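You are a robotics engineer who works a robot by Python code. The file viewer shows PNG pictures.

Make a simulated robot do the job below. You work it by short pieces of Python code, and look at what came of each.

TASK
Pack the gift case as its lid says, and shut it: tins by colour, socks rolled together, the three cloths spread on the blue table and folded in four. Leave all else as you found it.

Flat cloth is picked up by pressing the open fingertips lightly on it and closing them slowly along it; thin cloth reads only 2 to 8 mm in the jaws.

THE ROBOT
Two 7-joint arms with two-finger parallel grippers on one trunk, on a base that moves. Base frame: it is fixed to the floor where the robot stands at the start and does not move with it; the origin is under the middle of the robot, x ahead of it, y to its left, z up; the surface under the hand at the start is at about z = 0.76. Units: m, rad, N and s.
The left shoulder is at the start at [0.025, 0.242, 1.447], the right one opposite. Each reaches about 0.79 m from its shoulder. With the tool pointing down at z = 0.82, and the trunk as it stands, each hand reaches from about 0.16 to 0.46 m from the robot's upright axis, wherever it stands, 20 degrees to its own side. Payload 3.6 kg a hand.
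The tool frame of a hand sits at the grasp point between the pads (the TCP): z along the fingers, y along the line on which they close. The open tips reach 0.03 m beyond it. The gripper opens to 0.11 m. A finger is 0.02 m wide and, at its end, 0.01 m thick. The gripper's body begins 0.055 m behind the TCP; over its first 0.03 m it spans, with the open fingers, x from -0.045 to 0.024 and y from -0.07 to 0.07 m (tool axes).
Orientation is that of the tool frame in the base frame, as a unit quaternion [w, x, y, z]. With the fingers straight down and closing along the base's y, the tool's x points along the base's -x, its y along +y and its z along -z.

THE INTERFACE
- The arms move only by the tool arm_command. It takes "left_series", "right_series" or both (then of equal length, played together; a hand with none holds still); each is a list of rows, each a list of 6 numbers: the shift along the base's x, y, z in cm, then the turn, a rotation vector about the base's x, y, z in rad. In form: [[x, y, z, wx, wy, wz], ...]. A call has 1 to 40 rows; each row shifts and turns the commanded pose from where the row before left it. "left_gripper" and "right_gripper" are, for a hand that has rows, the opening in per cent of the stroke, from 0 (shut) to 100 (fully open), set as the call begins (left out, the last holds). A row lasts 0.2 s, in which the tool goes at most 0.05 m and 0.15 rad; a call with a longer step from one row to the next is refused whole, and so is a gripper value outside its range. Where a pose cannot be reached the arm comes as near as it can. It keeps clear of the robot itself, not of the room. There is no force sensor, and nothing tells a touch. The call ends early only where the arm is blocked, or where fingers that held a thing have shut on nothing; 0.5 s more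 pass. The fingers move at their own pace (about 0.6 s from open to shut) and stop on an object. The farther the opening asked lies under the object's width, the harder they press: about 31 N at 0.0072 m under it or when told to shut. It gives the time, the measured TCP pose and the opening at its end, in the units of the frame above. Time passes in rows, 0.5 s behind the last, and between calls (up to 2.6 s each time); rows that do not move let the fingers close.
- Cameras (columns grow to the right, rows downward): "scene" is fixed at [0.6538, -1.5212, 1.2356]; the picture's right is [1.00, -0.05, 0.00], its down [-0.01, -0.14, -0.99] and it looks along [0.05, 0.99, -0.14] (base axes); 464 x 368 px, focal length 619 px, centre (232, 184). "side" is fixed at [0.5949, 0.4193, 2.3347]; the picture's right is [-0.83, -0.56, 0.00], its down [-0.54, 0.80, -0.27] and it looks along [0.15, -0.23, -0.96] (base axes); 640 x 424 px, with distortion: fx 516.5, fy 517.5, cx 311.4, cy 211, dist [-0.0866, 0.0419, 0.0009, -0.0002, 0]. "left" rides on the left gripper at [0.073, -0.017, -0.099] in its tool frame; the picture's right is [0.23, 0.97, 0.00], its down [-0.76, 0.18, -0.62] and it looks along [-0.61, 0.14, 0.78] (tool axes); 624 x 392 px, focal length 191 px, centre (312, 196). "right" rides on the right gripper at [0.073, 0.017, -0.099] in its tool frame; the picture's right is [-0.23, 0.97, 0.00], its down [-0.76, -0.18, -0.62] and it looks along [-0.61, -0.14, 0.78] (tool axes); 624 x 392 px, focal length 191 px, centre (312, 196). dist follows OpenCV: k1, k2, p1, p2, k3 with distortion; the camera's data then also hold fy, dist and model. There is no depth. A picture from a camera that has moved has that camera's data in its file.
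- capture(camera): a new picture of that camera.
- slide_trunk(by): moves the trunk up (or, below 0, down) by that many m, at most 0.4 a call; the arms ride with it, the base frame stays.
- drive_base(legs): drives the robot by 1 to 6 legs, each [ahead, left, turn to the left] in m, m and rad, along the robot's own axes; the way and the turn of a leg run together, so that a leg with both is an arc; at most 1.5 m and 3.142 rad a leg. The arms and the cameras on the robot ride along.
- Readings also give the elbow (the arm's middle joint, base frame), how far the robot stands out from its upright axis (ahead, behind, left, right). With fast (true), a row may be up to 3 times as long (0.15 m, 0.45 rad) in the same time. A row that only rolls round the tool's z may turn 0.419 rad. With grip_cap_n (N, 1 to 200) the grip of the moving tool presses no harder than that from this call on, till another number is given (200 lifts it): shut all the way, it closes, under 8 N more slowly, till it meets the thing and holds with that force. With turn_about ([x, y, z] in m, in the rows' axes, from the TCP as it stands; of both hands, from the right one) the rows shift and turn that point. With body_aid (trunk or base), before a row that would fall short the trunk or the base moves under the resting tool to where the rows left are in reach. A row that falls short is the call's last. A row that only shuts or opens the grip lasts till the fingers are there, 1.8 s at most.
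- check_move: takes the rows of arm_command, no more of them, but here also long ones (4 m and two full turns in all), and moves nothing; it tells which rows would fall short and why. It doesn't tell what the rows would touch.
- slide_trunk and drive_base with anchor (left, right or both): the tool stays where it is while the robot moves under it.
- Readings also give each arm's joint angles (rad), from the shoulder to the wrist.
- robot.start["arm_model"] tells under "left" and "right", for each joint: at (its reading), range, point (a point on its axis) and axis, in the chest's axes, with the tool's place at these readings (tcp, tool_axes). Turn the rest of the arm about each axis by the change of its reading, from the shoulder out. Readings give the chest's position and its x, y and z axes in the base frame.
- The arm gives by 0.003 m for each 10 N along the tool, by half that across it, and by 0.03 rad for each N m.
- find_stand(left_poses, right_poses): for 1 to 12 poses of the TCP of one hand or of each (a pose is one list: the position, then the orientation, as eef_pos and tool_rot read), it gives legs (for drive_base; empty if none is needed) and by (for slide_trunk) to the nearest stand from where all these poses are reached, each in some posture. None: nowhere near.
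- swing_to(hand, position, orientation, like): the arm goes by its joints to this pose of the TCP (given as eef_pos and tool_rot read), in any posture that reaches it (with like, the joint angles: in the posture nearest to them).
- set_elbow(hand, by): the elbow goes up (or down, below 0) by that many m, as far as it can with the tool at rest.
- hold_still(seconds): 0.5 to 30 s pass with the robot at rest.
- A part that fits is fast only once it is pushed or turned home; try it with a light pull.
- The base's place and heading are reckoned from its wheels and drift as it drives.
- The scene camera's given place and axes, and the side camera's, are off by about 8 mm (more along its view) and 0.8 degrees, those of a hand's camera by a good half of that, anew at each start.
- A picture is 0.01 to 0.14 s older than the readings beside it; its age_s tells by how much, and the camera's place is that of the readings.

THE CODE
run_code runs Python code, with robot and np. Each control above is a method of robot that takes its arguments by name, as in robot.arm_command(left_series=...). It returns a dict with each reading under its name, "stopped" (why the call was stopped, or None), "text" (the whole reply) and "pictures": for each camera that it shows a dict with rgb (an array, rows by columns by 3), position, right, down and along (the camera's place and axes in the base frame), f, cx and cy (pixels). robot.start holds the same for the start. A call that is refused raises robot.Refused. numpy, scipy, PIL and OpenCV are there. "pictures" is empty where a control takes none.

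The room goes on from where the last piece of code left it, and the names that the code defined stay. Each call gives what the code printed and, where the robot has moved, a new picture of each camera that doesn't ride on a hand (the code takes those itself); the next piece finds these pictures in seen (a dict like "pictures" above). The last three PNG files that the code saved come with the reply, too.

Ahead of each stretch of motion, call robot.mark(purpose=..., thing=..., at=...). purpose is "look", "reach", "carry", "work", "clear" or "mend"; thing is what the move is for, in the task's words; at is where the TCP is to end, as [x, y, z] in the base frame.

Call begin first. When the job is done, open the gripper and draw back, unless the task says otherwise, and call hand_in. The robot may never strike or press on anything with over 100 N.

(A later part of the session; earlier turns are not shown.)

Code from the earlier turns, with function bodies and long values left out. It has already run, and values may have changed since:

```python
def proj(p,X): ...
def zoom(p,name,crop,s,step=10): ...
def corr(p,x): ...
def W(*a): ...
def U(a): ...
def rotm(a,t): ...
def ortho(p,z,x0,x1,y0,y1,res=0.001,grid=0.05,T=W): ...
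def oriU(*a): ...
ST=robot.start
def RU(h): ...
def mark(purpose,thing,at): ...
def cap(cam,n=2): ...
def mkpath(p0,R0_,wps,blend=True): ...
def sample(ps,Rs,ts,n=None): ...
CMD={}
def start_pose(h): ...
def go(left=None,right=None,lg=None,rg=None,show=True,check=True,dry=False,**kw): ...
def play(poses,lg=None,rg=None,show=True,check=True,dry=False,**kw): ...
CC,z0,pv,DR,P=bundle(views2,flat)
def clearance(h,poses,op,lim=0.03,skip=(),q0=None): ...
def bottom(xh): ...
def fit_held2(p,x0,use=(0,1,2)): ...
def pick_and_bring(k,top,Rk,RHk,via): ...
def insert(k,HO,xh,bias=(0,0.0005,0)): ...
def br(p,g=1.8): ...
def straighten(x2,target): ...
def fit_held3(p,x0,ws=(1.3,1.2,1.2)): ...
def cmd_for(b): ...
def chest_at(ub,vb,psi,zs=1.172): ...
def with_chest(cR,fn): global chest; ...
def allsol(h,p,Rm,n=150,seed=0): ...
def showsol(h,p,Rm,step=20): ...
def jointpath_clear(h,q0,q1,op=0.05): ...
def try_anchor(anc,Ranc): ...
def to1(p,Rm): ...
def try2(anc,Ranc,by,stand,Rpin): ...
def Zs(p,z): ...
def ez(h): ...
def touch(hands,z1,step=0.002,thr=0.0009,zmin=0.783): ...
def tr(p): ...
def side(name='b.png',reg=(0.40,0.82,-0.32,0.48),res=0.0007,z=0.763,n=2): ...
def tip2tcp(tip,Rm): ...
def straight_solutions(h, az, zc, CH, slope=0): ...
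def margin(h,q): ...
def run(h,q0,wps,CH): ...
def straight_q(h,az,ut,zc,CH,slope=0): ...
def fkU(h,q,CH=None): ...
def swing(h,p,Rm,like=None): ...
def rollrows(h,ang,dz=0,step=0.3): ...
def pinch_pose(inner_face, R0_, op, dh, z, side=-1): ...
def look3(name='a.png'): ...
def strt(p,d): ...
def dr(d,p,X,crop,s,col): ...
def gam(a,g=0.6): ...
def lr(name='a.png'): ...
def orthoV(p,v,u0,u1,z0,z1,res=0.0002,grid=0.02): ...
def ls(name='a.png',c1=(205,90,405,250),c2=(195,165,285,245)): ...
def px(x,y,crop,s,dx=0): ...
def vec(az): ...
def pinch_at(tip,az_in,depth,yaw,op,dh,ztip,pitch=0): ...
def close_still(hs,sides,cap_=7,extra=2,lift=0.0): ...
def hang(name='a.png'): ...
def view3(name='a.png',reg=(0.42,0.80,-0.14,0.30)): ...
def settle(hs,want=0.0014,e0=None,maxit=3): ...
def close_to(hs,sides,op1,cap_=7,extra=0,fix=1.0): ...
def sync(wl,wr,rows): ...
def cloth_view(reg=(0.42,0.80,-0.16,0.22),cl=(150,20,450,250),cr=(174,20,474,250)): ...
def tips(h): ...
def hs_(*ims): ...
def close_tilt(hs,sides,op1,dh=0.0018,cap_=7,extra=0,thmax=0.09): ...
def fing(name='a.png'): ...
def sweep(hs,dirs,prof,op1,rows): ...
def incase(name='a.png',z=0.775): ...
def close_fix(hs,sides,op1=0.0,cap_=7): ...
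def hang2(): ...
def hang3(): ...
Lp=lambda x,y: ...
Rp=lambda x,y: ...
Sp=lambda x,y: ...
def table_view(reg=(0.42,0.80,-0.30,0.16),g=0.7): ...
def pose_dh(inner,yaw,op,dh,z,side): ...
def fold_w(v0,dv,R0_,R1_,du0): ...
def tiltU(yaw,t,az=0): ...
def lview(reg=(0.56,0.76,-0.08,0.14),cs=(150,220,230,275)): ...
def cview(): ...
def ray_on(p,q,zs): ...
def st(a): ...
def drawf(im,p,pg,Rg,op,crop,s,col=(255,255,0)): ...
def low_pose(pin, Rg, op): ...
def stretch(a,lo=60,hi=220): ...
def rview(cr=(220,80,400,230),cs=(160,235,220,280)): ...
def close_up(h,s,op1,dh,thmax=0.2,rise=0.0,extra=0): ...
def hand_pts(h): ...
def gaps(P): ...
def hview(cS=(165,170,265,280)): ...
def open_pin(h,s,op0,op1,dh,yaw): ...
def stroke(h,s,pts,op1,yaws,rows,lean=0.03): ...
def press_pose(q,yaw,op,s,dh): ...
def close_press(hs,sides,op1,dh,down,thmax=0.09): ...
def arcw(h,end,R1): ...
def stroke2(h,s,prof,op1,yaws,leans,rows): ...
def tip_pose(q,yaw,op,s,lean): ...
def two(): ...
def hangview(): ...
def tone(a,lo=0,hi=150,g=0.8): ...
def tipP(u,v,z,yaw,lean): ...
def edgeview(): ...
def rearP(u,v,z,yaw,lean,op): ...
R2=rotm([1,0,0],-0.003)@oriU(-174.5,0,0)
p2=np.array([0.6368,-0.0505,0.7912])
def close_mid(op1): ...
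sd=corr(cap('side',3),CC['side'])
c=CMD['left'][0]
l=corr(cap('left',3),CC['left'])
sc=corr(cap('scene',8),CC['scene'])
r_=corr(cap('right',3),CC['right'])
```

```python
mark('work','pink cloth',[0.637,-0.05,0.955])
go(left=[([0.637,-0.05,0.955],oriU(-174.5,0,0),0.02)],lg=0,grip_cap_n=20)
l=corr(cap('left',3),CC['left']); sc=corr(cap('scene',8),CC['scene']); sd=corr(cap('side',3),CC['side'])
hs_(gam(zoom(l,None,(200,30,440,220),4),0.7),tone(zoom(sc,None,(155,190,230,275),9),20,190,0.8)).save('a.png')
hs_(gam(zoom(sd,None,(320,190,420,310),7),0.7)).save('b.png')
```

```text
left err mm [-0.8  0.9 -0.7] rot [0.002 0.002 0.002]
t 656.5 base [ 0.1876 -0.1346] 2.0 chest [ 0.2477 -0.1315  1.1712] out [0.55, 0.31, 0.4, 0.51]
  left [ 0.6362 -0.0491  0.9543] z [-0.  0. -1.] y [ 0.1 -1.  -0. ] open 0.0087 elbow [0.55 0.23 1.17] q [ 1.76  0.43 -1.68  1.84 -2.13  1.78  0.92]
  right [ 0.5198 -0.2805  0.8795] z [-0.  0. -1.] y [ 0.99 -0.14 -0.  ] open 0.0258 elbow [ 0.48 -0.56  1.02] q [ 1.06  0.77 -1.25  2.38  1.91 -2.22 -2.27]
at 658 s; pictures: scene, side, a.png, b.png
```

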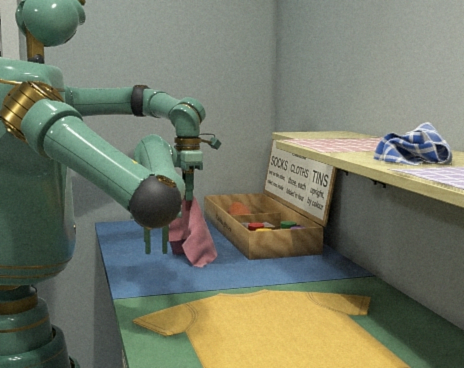

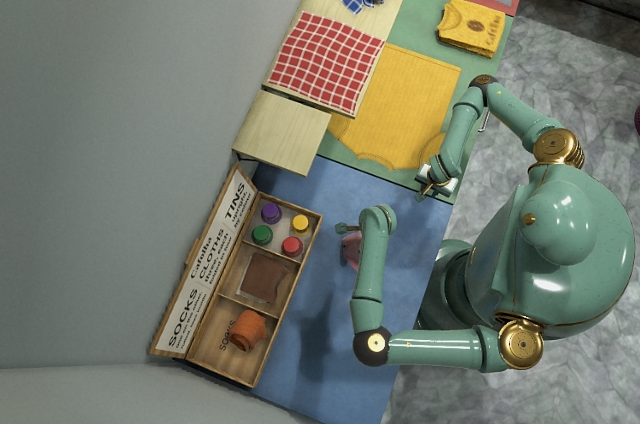

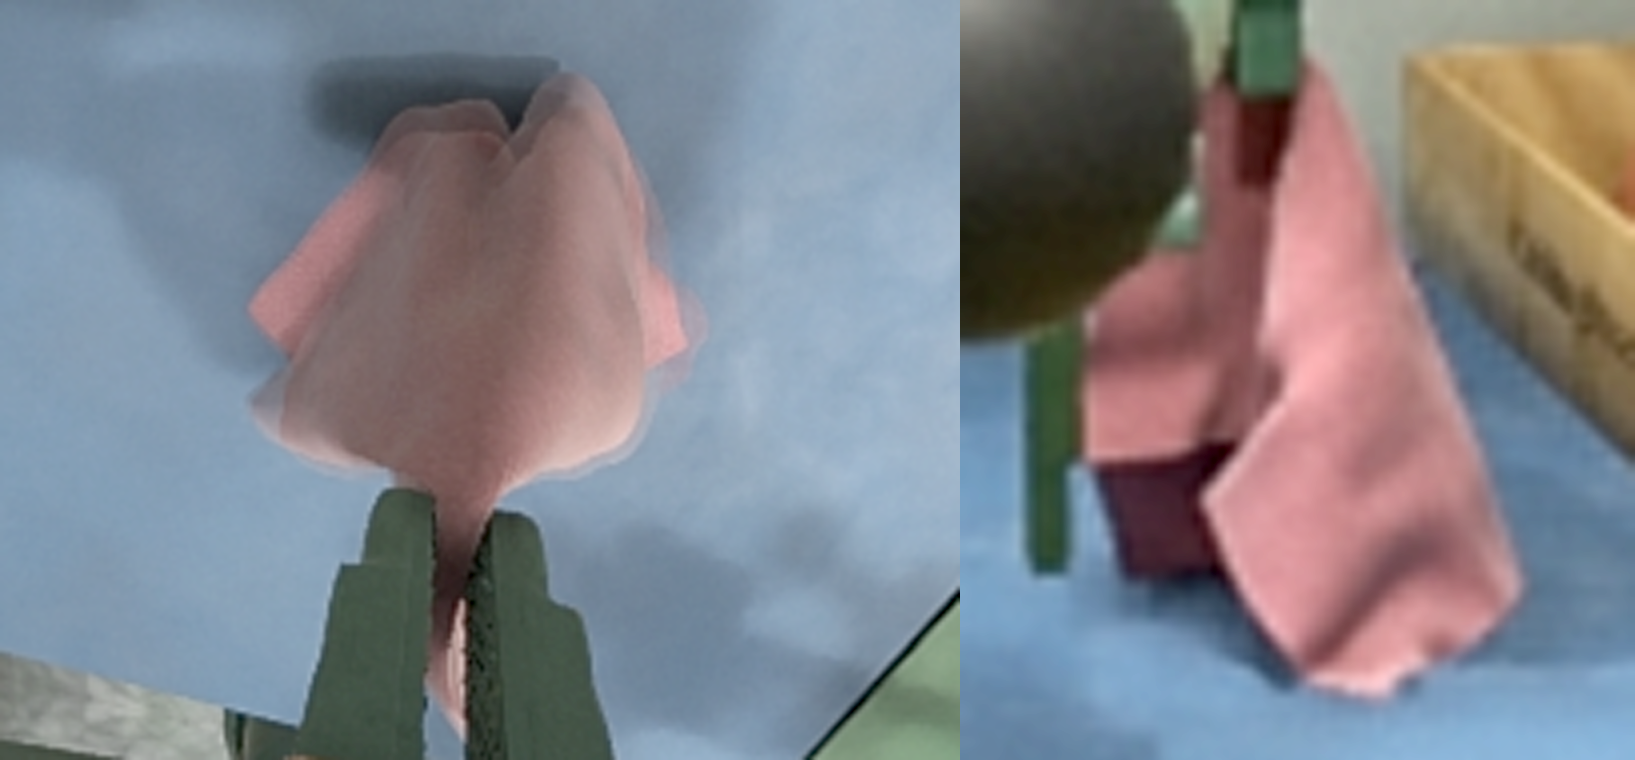

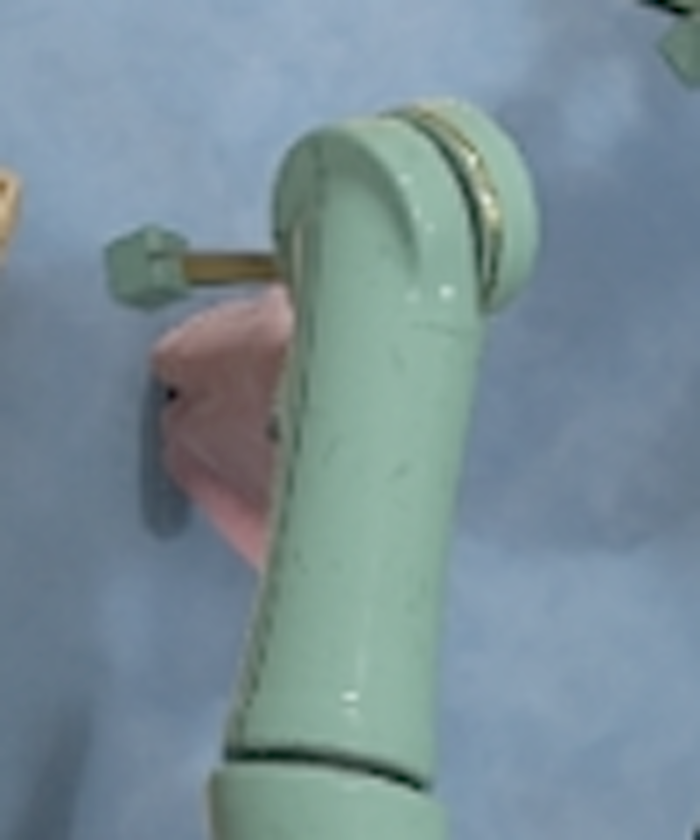

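```python
l=corr(cap('left',4),CC['left']); sc=corr(cap('scene',16),CC['scene']); sd=corr(cap('side',4),CC['side'])
hs_(gam(zoom(l,None,(230,30,410,230),5),0.8),tone(zoom(sc,None,(155,190,230,275),12),20,190,0.8)).save('a.png')
hs_(gam(ortho(l,0.77,0.52,0.76,-0.17,0.07,res=0.0003),0.7)).save('b.png')
for q in [(0.637,-0.05,0.924),(0.637,-0.05,0.76),(0.70,-0.05,0.76),(0.58,-0.05,0.76),(0.637,-0.11,0.76),(0.637,0.01,0.76),(0.58,-0.05,0.83)]:
    print(q,np.round((proj(sc,W(np.array(q)))[0]+0.5-[155,190])*12)+[900,0],np.round((proj(l,W(np.array(q)))[0]+0.5-[230,30])*5))
```

```text
(0.637, -0.05, 0.924) [1321.  120.] [425. 678.]
(0.637, -0.05, 0.76) [1328.  842.] [422. 396.]
(0.7, -0.05, 0.76) [1603.  821.] [505. 141.]
(0.58, -0.05, 0.76) [1075.  861.] [365. 573.]
(0.637, -0.11, 0.76) [1384.  919.] [611. 464.]
(0.637, 0.01, 0.76) [1276.  770.] [217. 321.]
(0.58, -0.05, 0.83) [1070.  553.] [353. 681.]
at 658 s; pictures: a.png, b.png
```

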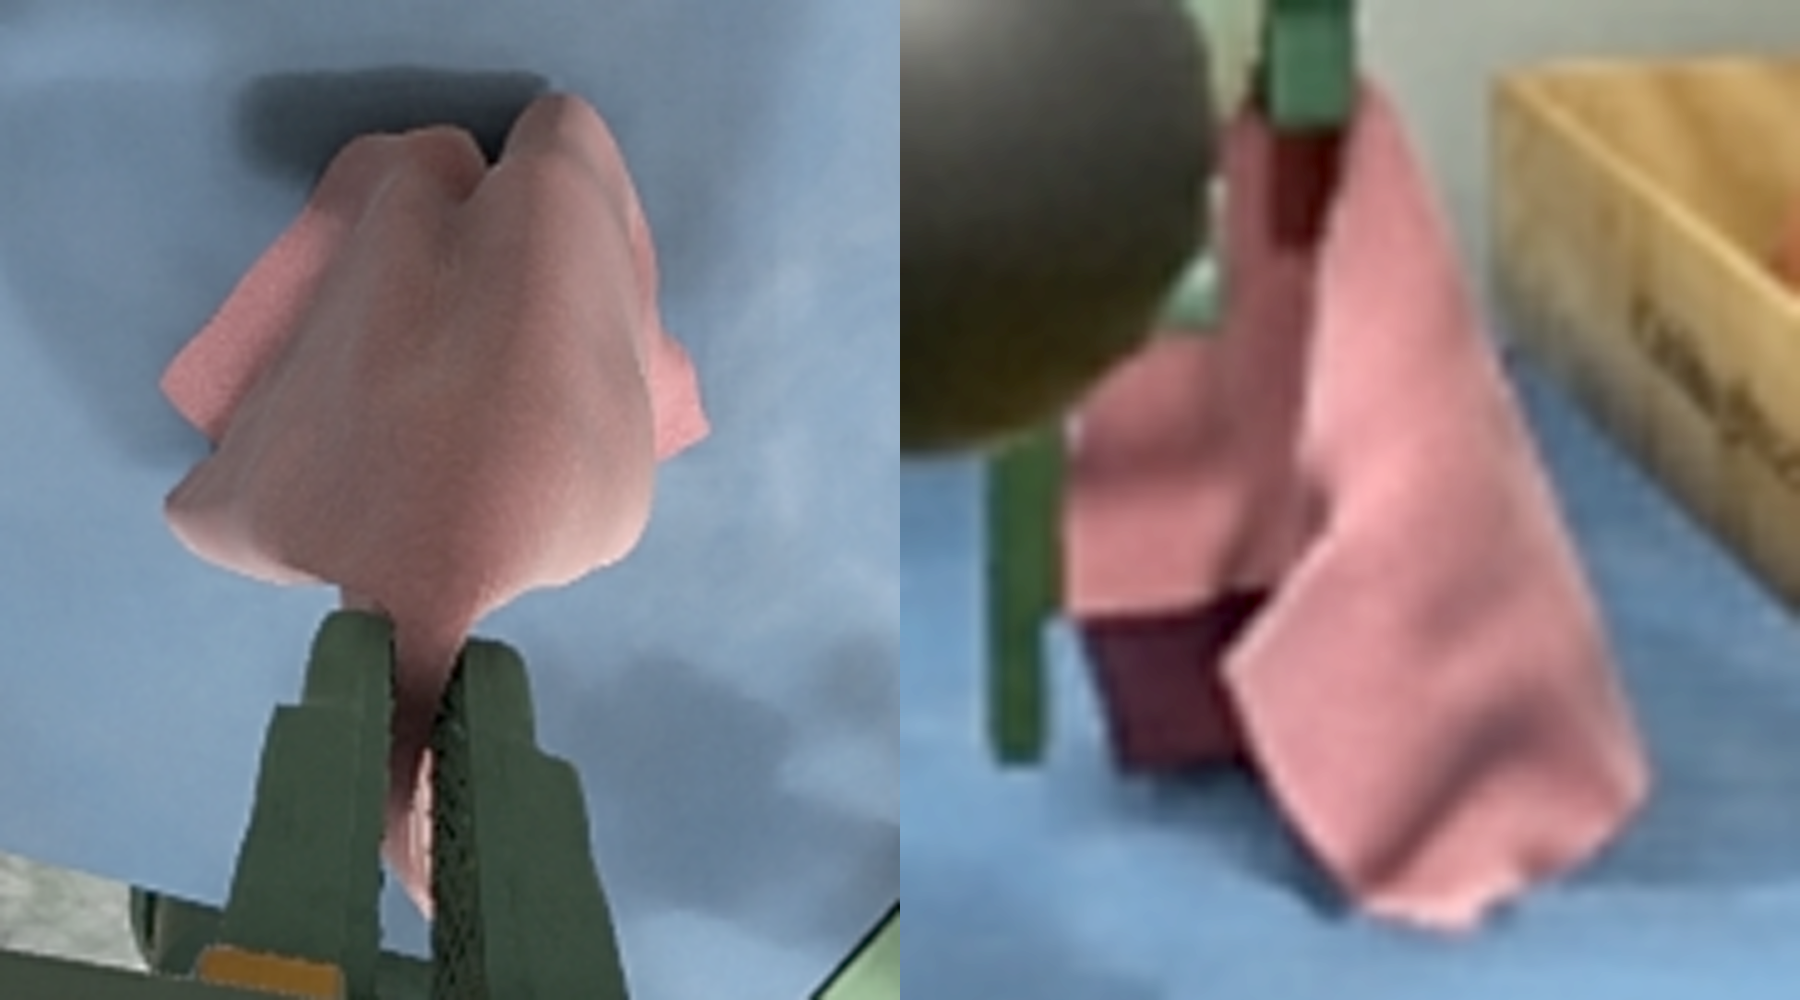

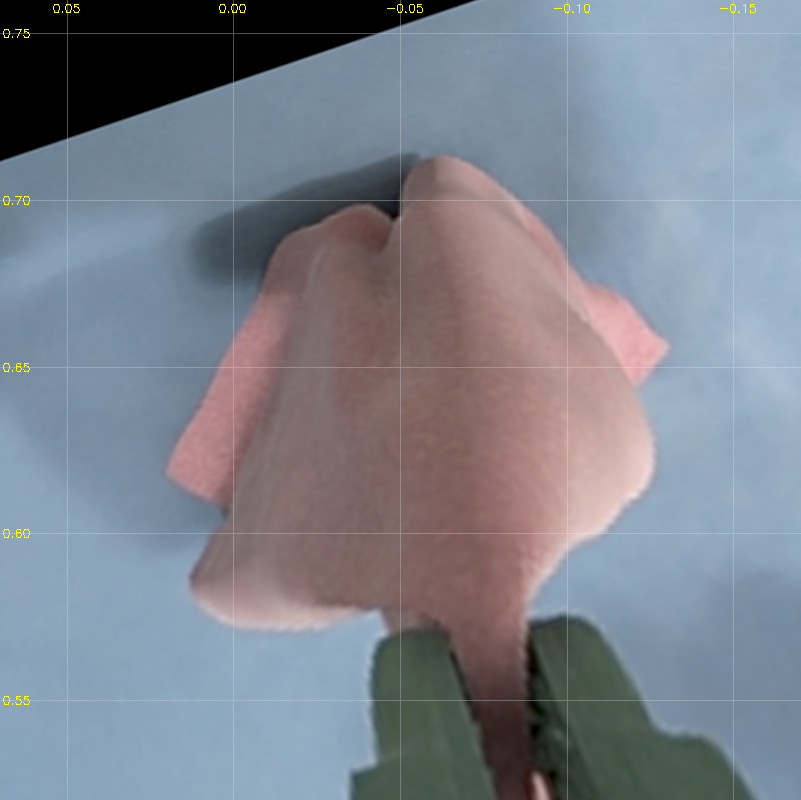

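```python
w=[([0.585,-0.053,0.935],oriU(-174.5,0,0),0.02),([0.53,-0.056,0.885],oriU(-176,0,0),0.02),([0.485,-0.058,0.83],oriU(-178,0,0),0.02)]
P={'left':sample(*mkpath(*start_pose('left'),w))}
print(gaps({'left':P['left'],'right':[start_pose('right')]*len(P['left'])}))
x=clearance('left',P['left'],0.01); print([np.round(y[2][3],2).tolist() for y in x][::3])
mark('mend','pink cloth',w[-1][0])
play(P)
def pview(reg=(0.42,0.76,-0.22,0.12)):
    l=corr(cap('left',3),CC['left']); sc=corr(cap('scene',8),CC['scene']); sd=corr(cap('side',4),CC['side'])
    res=(reg[1]-reg[0])/850
    hs_(gam(ortho(sd,0.765,*reg,res=res),0.7),gam(ortho(l,0.765,*reg,res=res),0.7)).save('b.png')
    hs_(tone(zoom(sc,None,(110,215,235,290),12),20,190,0.8)).save('a.png'); return l,sc,sd
l,sc,sd=pview()
```

```text
[0.083, 0.077, 0.073, 0.071, 0.068, 0.068, 0.068, 0.069, 0.069, 0.073, 0.082]
left 11 rows; ik err 0.0 end q [ 1.47  0.41 -1.89  2.22 -2.53  1.67  1.39] elbow [0.54 0.22 1.08] {}
[[0.55, 0.23, 1.17], [0.55, 0.23, 1.15], [0.54, 0.23, 1.12], [0.54, 0.22, 1.09]]
left err mm [-1.2  1.1 -0.9] rot [-0.002 -0.002  0.001]
t 660.5 base [ 0.1876 -0.1346] 2.0 chest [ 0.2474 -0.1315  1.1712] out [0.43, 0.31, 0.41, 0.51]
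  left [ 0.4838 -0.0569  0.8291] z [ 0. -0. -1.] y [ 0.04 -1.    0.  ] open 0.0087 elbow [0.54 0.22 1.08] q [ 1.47  0.41 -1.89  2.23 -2.54  1.68  1.39]
  right [ 0.5198 -0.2806  0.8796] z [-0.  0. -1.] y [ 0.99 -0.14 -0.  ] open 0.0258 elbow [ 0.48 -0.56  1.02] q [ 1.06  0.77 -1.25  2.38  1.91 -2.22 -2.27]
at 660 s; pictures: scene, side, b.png, a.png
```

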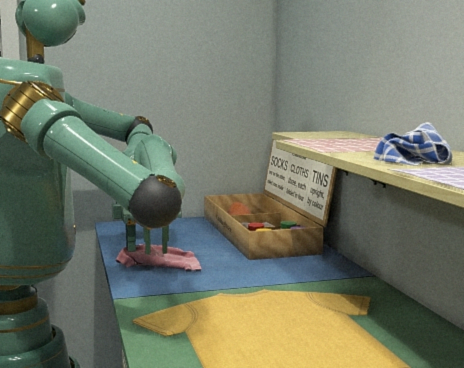

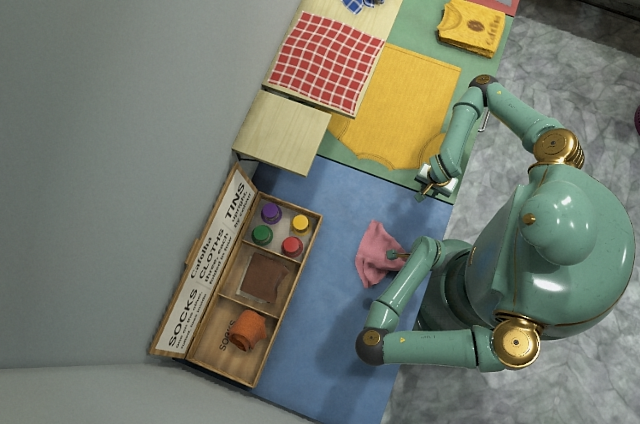

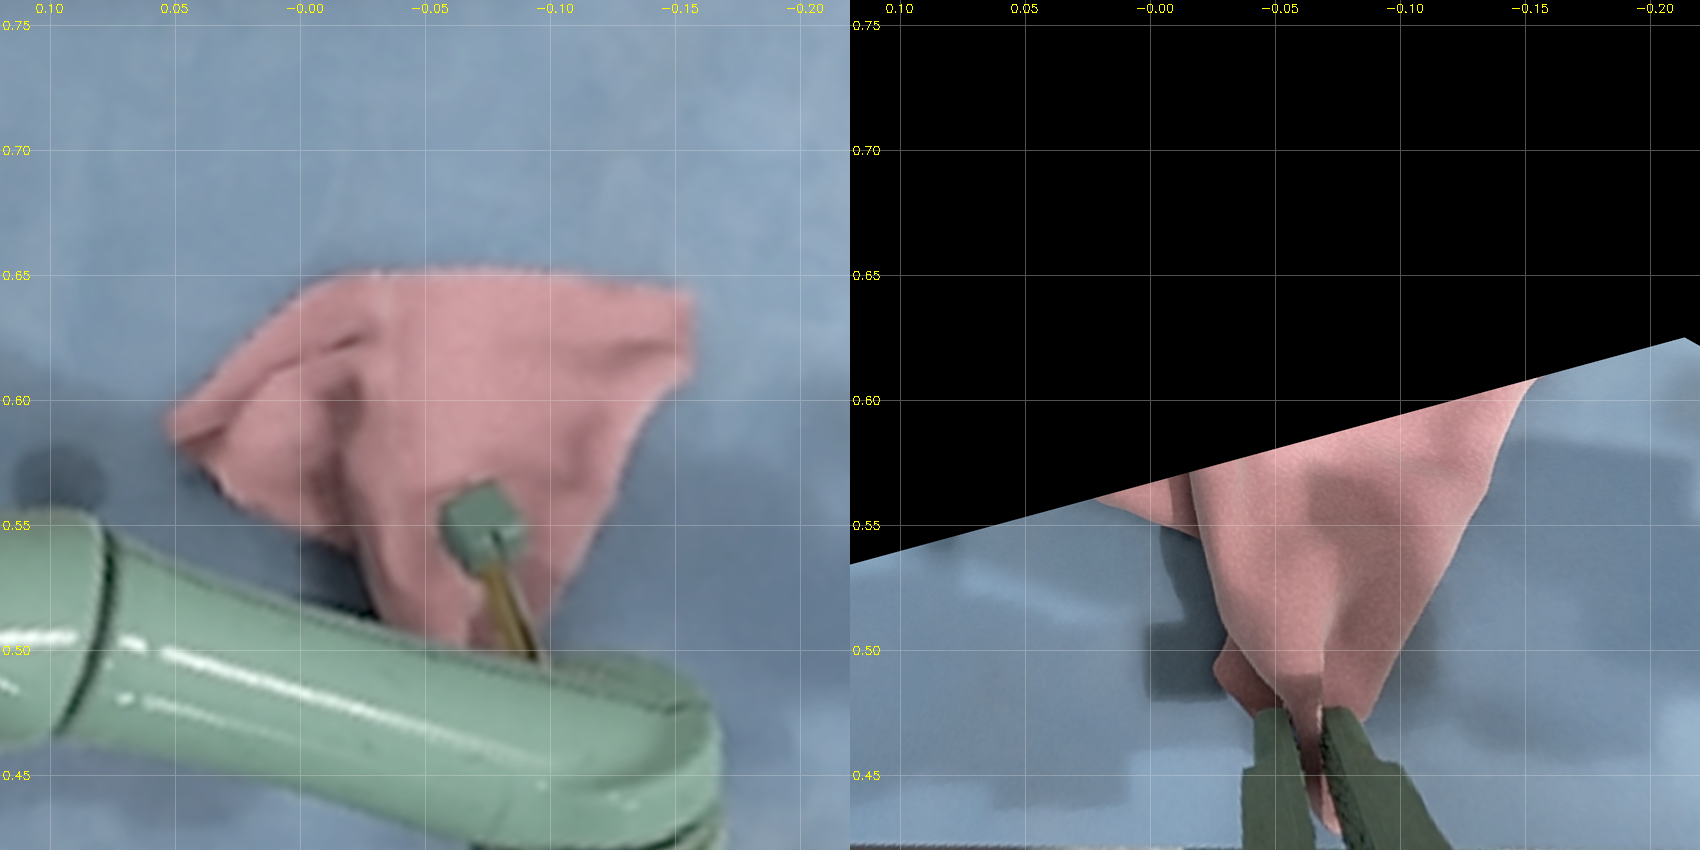

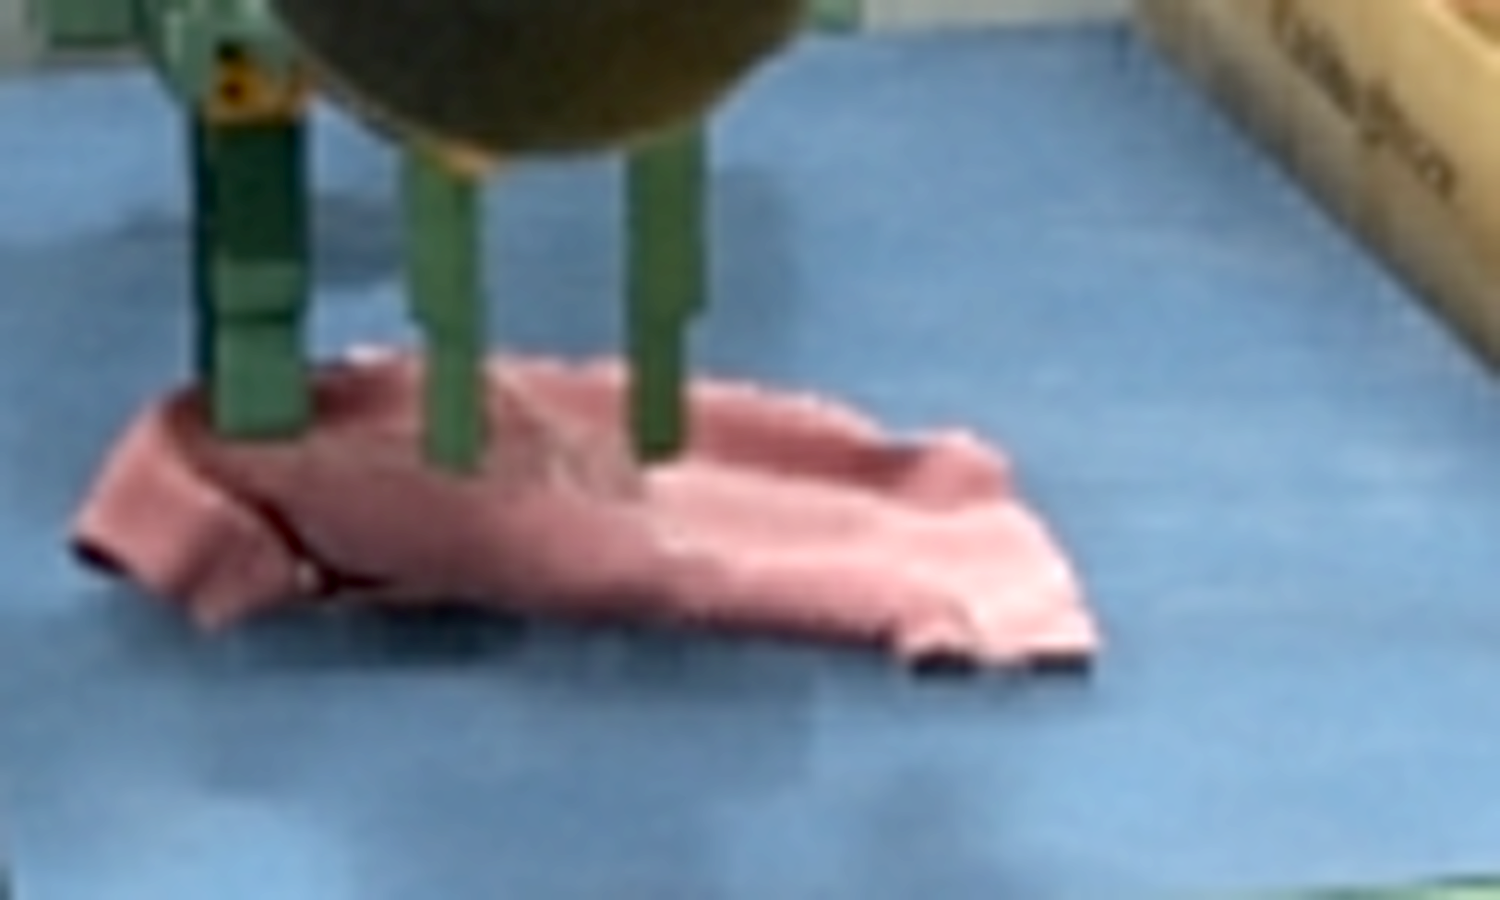

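```python
mark('mend','pink cloth',[0.478,-0.058,0.812])
go(left=[([0.478,-0.058,0.812],None,0.012)],show=False)
mark('clear','pink cloth',[0.48,-0.058,0.85])
go(left=[([0.478,-0.058,0.814],None,0.002)],lg=0.04,show=False,check=False)
wl=[([0.48,-0.056,0.852],oriU(-176,0,0)),([0.52,-0.01,0.87],oriU(-135,0,0)),([0.575,0.04,0.85],oriU(-90,0,0)),([0.595,0.042,0.835],oriU(-76,0,0))]
wr=[([0.525,-0.28,0.88],oriU(262,0,0)),([0.57,-0.25,0.875],oriU(263,0,0)),([0.62,-0.17,0.85],oriU(264,0,0)),([0.635,-0.145,0.835],oriU(265,0,0))]
P=sync(wl,wr,[2,5,6,3]); print(gaps(P))
x=clearance('left',P['left'],0.04); print([np.round(y[2][3],2).tolist() for y in x][::3])
mark('reach','pink cloth',wl[-1][0])
play(P,lg=0.04,rg=0.04)
l=corr(cap('left',3),CC['left']); r_=corr(cap('right',3),CC['right']); sc=corr(cap('scene',8),CC['scene']); sd=corr(cap('side',4),CC['side'])
hs_(gam(ortho(l,0.763,0.52,0.68,-0.04,0.10,res=0.0002),0.6),gam(ortho(r_,0.763,0.53,0.69,-0.20,-0.06,res=0.0002),0.6)).save('c.png')
hs_(gam(zoom(l,None,(200,40,460,230),3),0.7),gam(zoom(r_,None,(170,40,430,230),3),0.7)).save('b.png')
hs_(tone(zoom(sc,None,(110,230,215,285),16),20,190,0.8)).save('a.png')
```

```text
[0.084, 0.079, 0.083, 0.088, 0.091, 0.091, 0.093, 0.088, 0.085, 0.084, 0.084, 0.083, 0.076, 0.068, 0.06, 0.053]
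left 16 rows; ik err 0.0 end q [ 1.25  0.73 -1.47  2.   -2.57  1.84  2.47] elbow [0.48 0.3  1.05] {}
[[0.54, 0.22, 1.08], [0.53, 0.25, 1.09], [0.51, 0.28, 1.09], [0.49, 0.3, 1.08], [0.48, 0.31, 1.07], [0.48, 0.3, 1.05]]
left err mm [-0.8  0.6 -0.7] rot [-0.     0.003  0.003]
right err mm [-0.4 -0.6 -0.7] rot [-0.001  0.002 -0.   ]
t 665.7 base [ 0.1876 -0.1346] 2.0 chest [ 0.2474 -0.1315  1.1713] out [0.5, 0.31, 0.49, 0.36]
  left [0.5942 0.0426 0.8343] z [-0. -0. -1.] y [ 0.97  0.25 -0.  ] open 0.0396 elbow [0.48 0.31 1.06] q [ 1.26  0.73 -1.49  2.01 -2.56  1.82  2.49]
  right [ 0.6346 -0.1456  0.8343] z [-0. -0. -1.] y [ 1.   -0.09 -0.  ] open 0.0399 elbow [ 0.53 -0.41  0.99] q [ 1.08  0.24 -1.23  1.66  1.72 -2.19 -2.58]
at 666 s; pictures: scene, side, c.png, b.png, a.png
```

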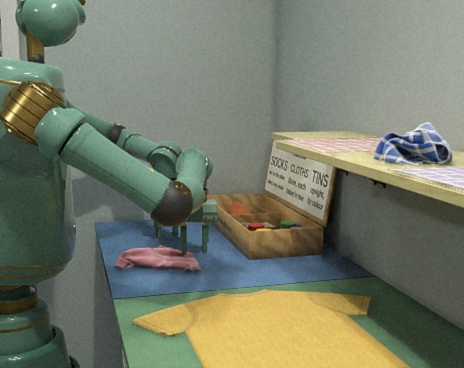

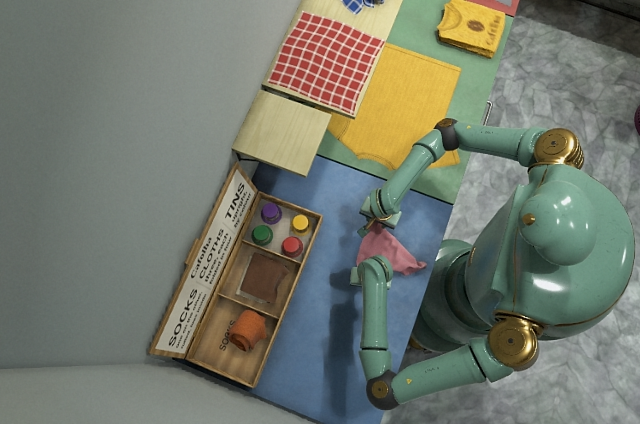

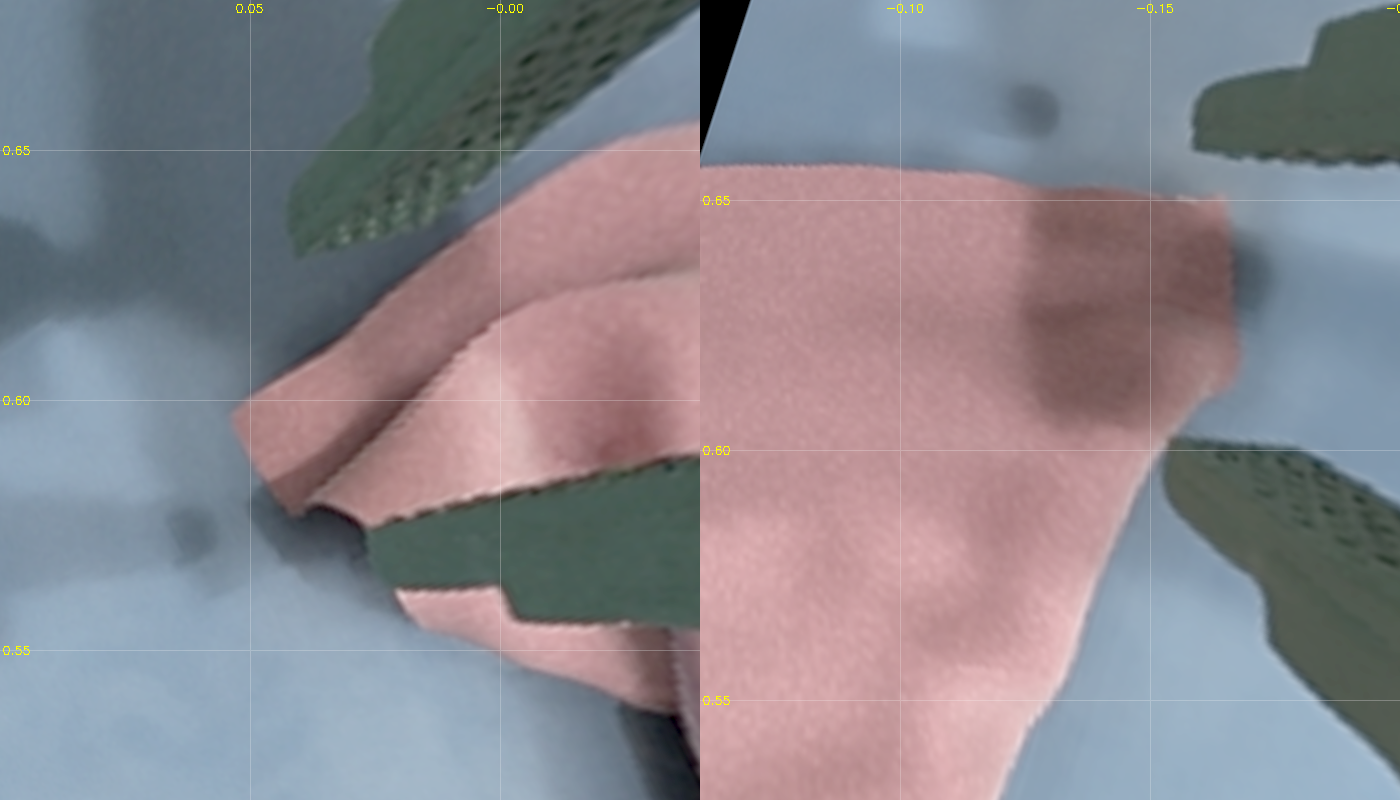

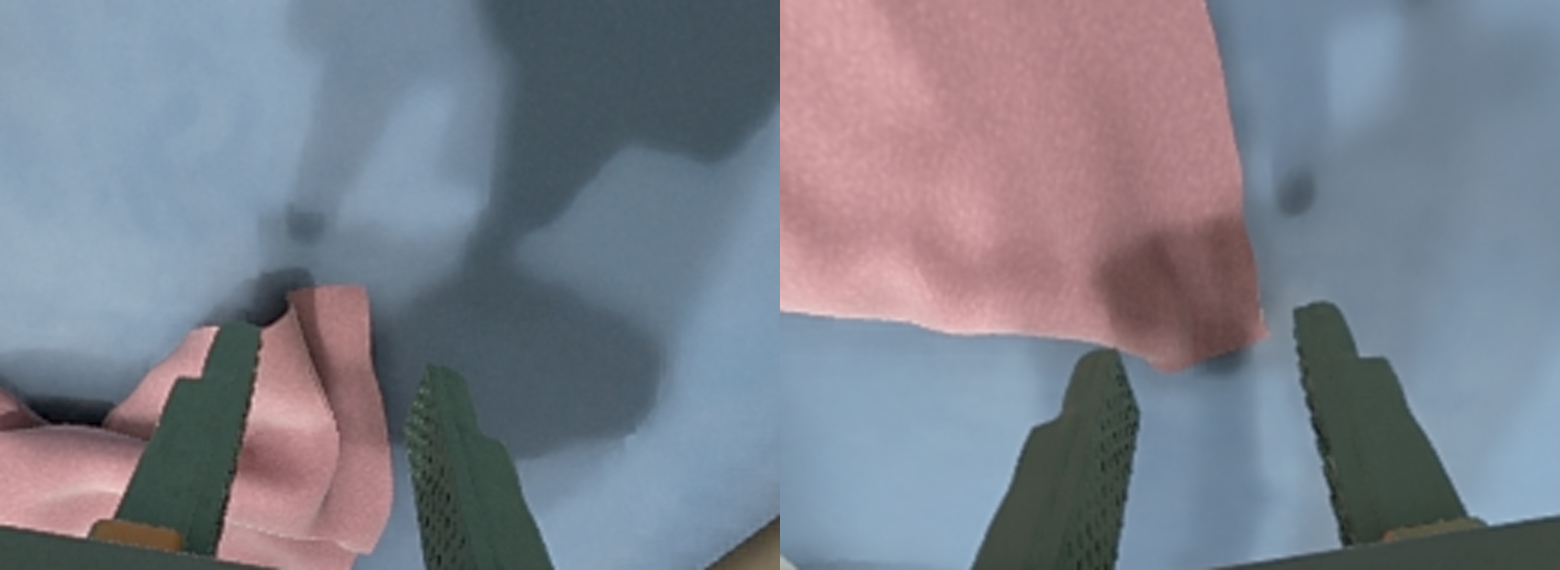

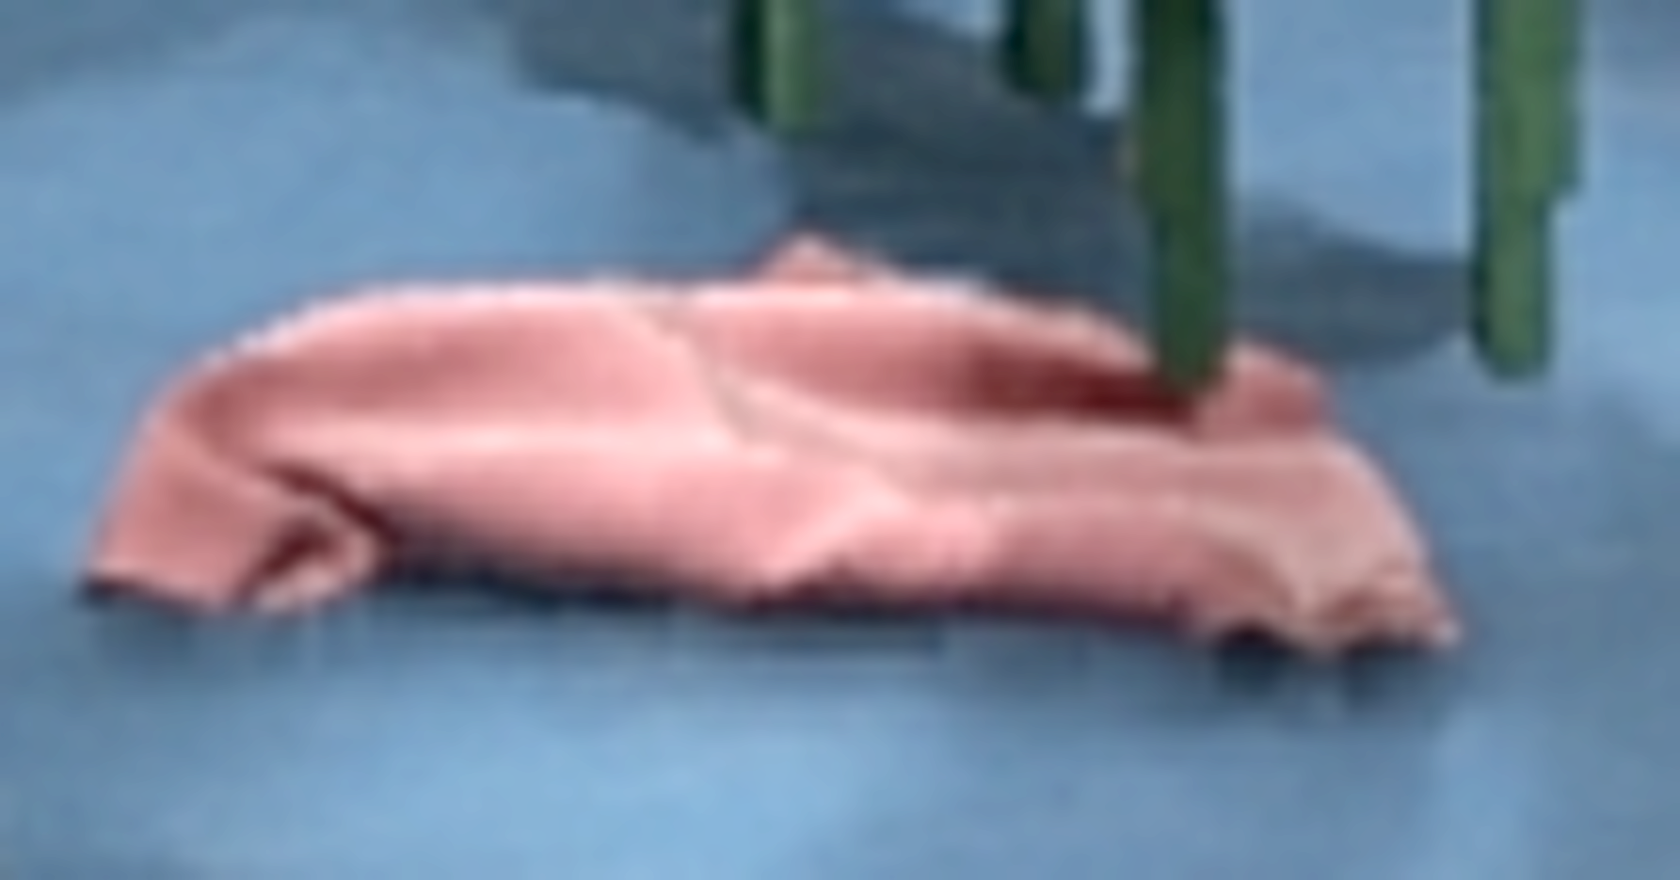

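```python
pr,Rr,sr=pinch_at((0.6527,-0.1445),176,0.021,266,0.027,0.0005,0.7595)
pl,Rl=press_pose((0.6015,0.032,0.7608),-70,0.027,-1,0.003)
print(pr,sr,pl)
mark('reach','pink cloth',pl)
P=sync([(pl+[0,0,0.02],Rl),(pl+[0,0,0.008],Rl),(pl,Rl)],[(pr+[0,0,0.02],Rr),(pr+[0,0,0.008],Rr),(pr,Rr)],[2,1,2]); print(gaps(P))
play(P,lg=0.027,rg=0.027,grip_cap_n=20)
settle(['left','right'],want=0.002,e0={'left':-0.0007,'right':-0.0008})
def both(cl=(220,60,420,210),cr=(200,60,400,210)):
    l=corr(cap('left',2),CC['left']); r_=corr(cap('right',2),CC['right'])
    hs_(gam(zoom(l,None,cl,4),0.6),gam(zoom(r_,None,cr,4),0.6)).save('a.png'); return l,r_
l,r_=both()
```

```text
[ 0.6456 -0.144   0.7893] -1 [0.6165 0.0375 0.7922]
[0.049, 0.045, 0.045, 0.045, 0.045]
left err mm [-0.3  0.9  2.4] rot [-0.001  0.    -0.002]
right err mm [-0.3  0.1  1.4] rot [0.001 0.001 0.002]
t 667.0 base [ 0.1876 -0.1346] 2.0 chest [ 0.2464 -0.1315  1.1716] out [0.51, 0.31, 0.47, 0.35]
  left [0.6163 0.0384 0.7946] z [ 0.08  0.03 -1.  ] y [0.94 0.34 0.08] open 0.0264 elbow [0.48 0.29 1.03] q [ 1.18  0.67 -1.5   1.9  -2.68  1.74  2.6 ]
  right [ 0.6453 -0.1439  0.7907] z [-0.01  0.   -1.  ] y [ 1.   -0.07 -0.01] open 0.027 elbow [ 0.52 -0.4   0.97] q [ 1.    0.21 -1.2   1.52  1.56 -2.07 -2.77]
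give mm {'left': np.float64(3.1), 'right': np.float64(2.2)}
at 667 s; pictures: scene, side, a.png
```

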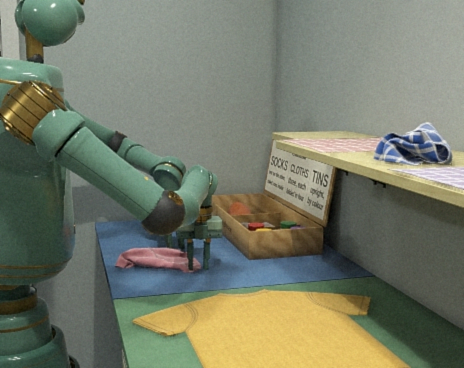

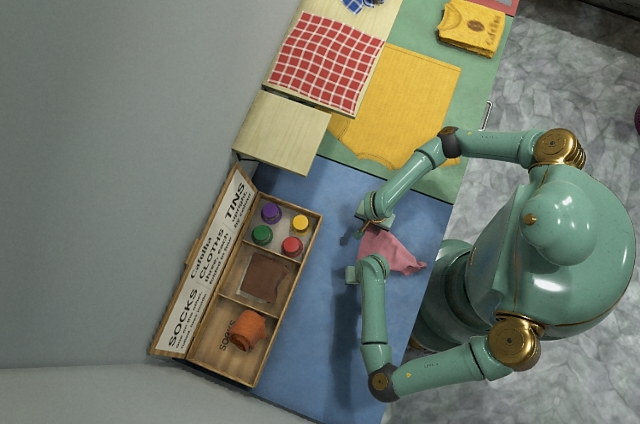

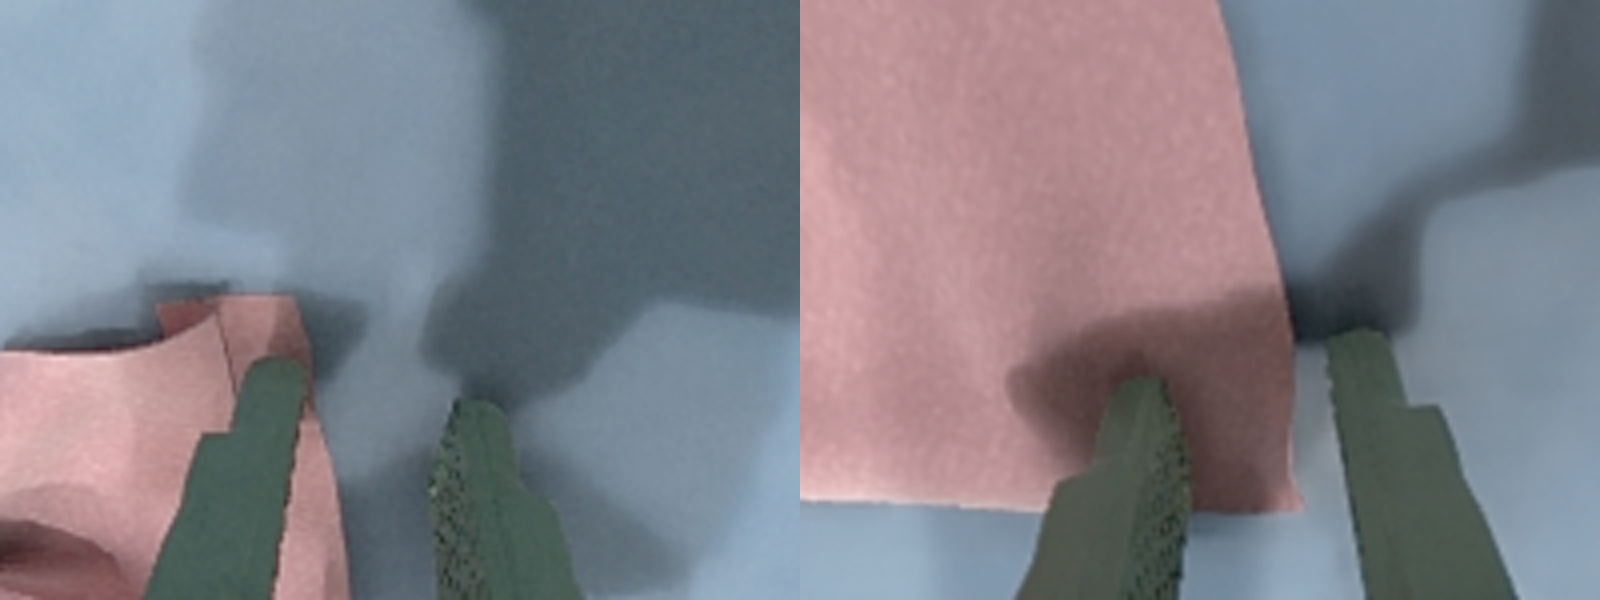

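```python
dz=CMD['left'][0][2]-pl[2]+0.0008
w=[press_pose((0.622,0.046,0.7608+dz),-80,0.027,-1,0.003),press_pose((0.649,0.053,0.7608+dz),-92,0.027,-1,0.003)]
mark('mend','pink cloth',w[-1][0])
go(left=[(w[0][0],w[0][1],0.008),(w[1][0],w[1][1],0.008)])
l,r_=both()
sc=corr(cap('scene',8),CC['scene']); sd=corr(cap('side',4),CC['side'])
hs_(gam(ortho(l,0.763,0.54,0.70,-0.04,0.10,res=0.0002),0.6),gam(ortho(sd,0.763,0.42,0.72,-0.20,0.10,res=0.000375),0.6)).save('c.png')
```

```text
left err mm [-1.8  0.5  1.7] rot [-0.007  0.002  0.005]
t 668.8 base [ 0.1876 -0.1346] 2.0 chest [ 0.2464 -0.1316  1.1713] out [0.53, 0.31, 0.47, 0.35]
  left [0.6632 0.053  0.7947] z [ 0.08 -0.01 -1.  ] y [ 1.   -0.03  0.08] open 0.0267 elbow [0.49 0.29 1.05] q [ 1.25  0.66 -1.52  1.72 -2.53  1.6   2.13]
  right [ 0.6452 -0.1438  0.7908] z [-0.01  0.   -1.  ] y [ 1.   -0.07 -0.01] open 0.027 elbow [ 0.52 -0.4   0.97] q [ 1.    0.21 -1.2   1.52  1.56 -2.07 -2.77]
at 669 s; pictures: scene, side, a.png, c.png
```

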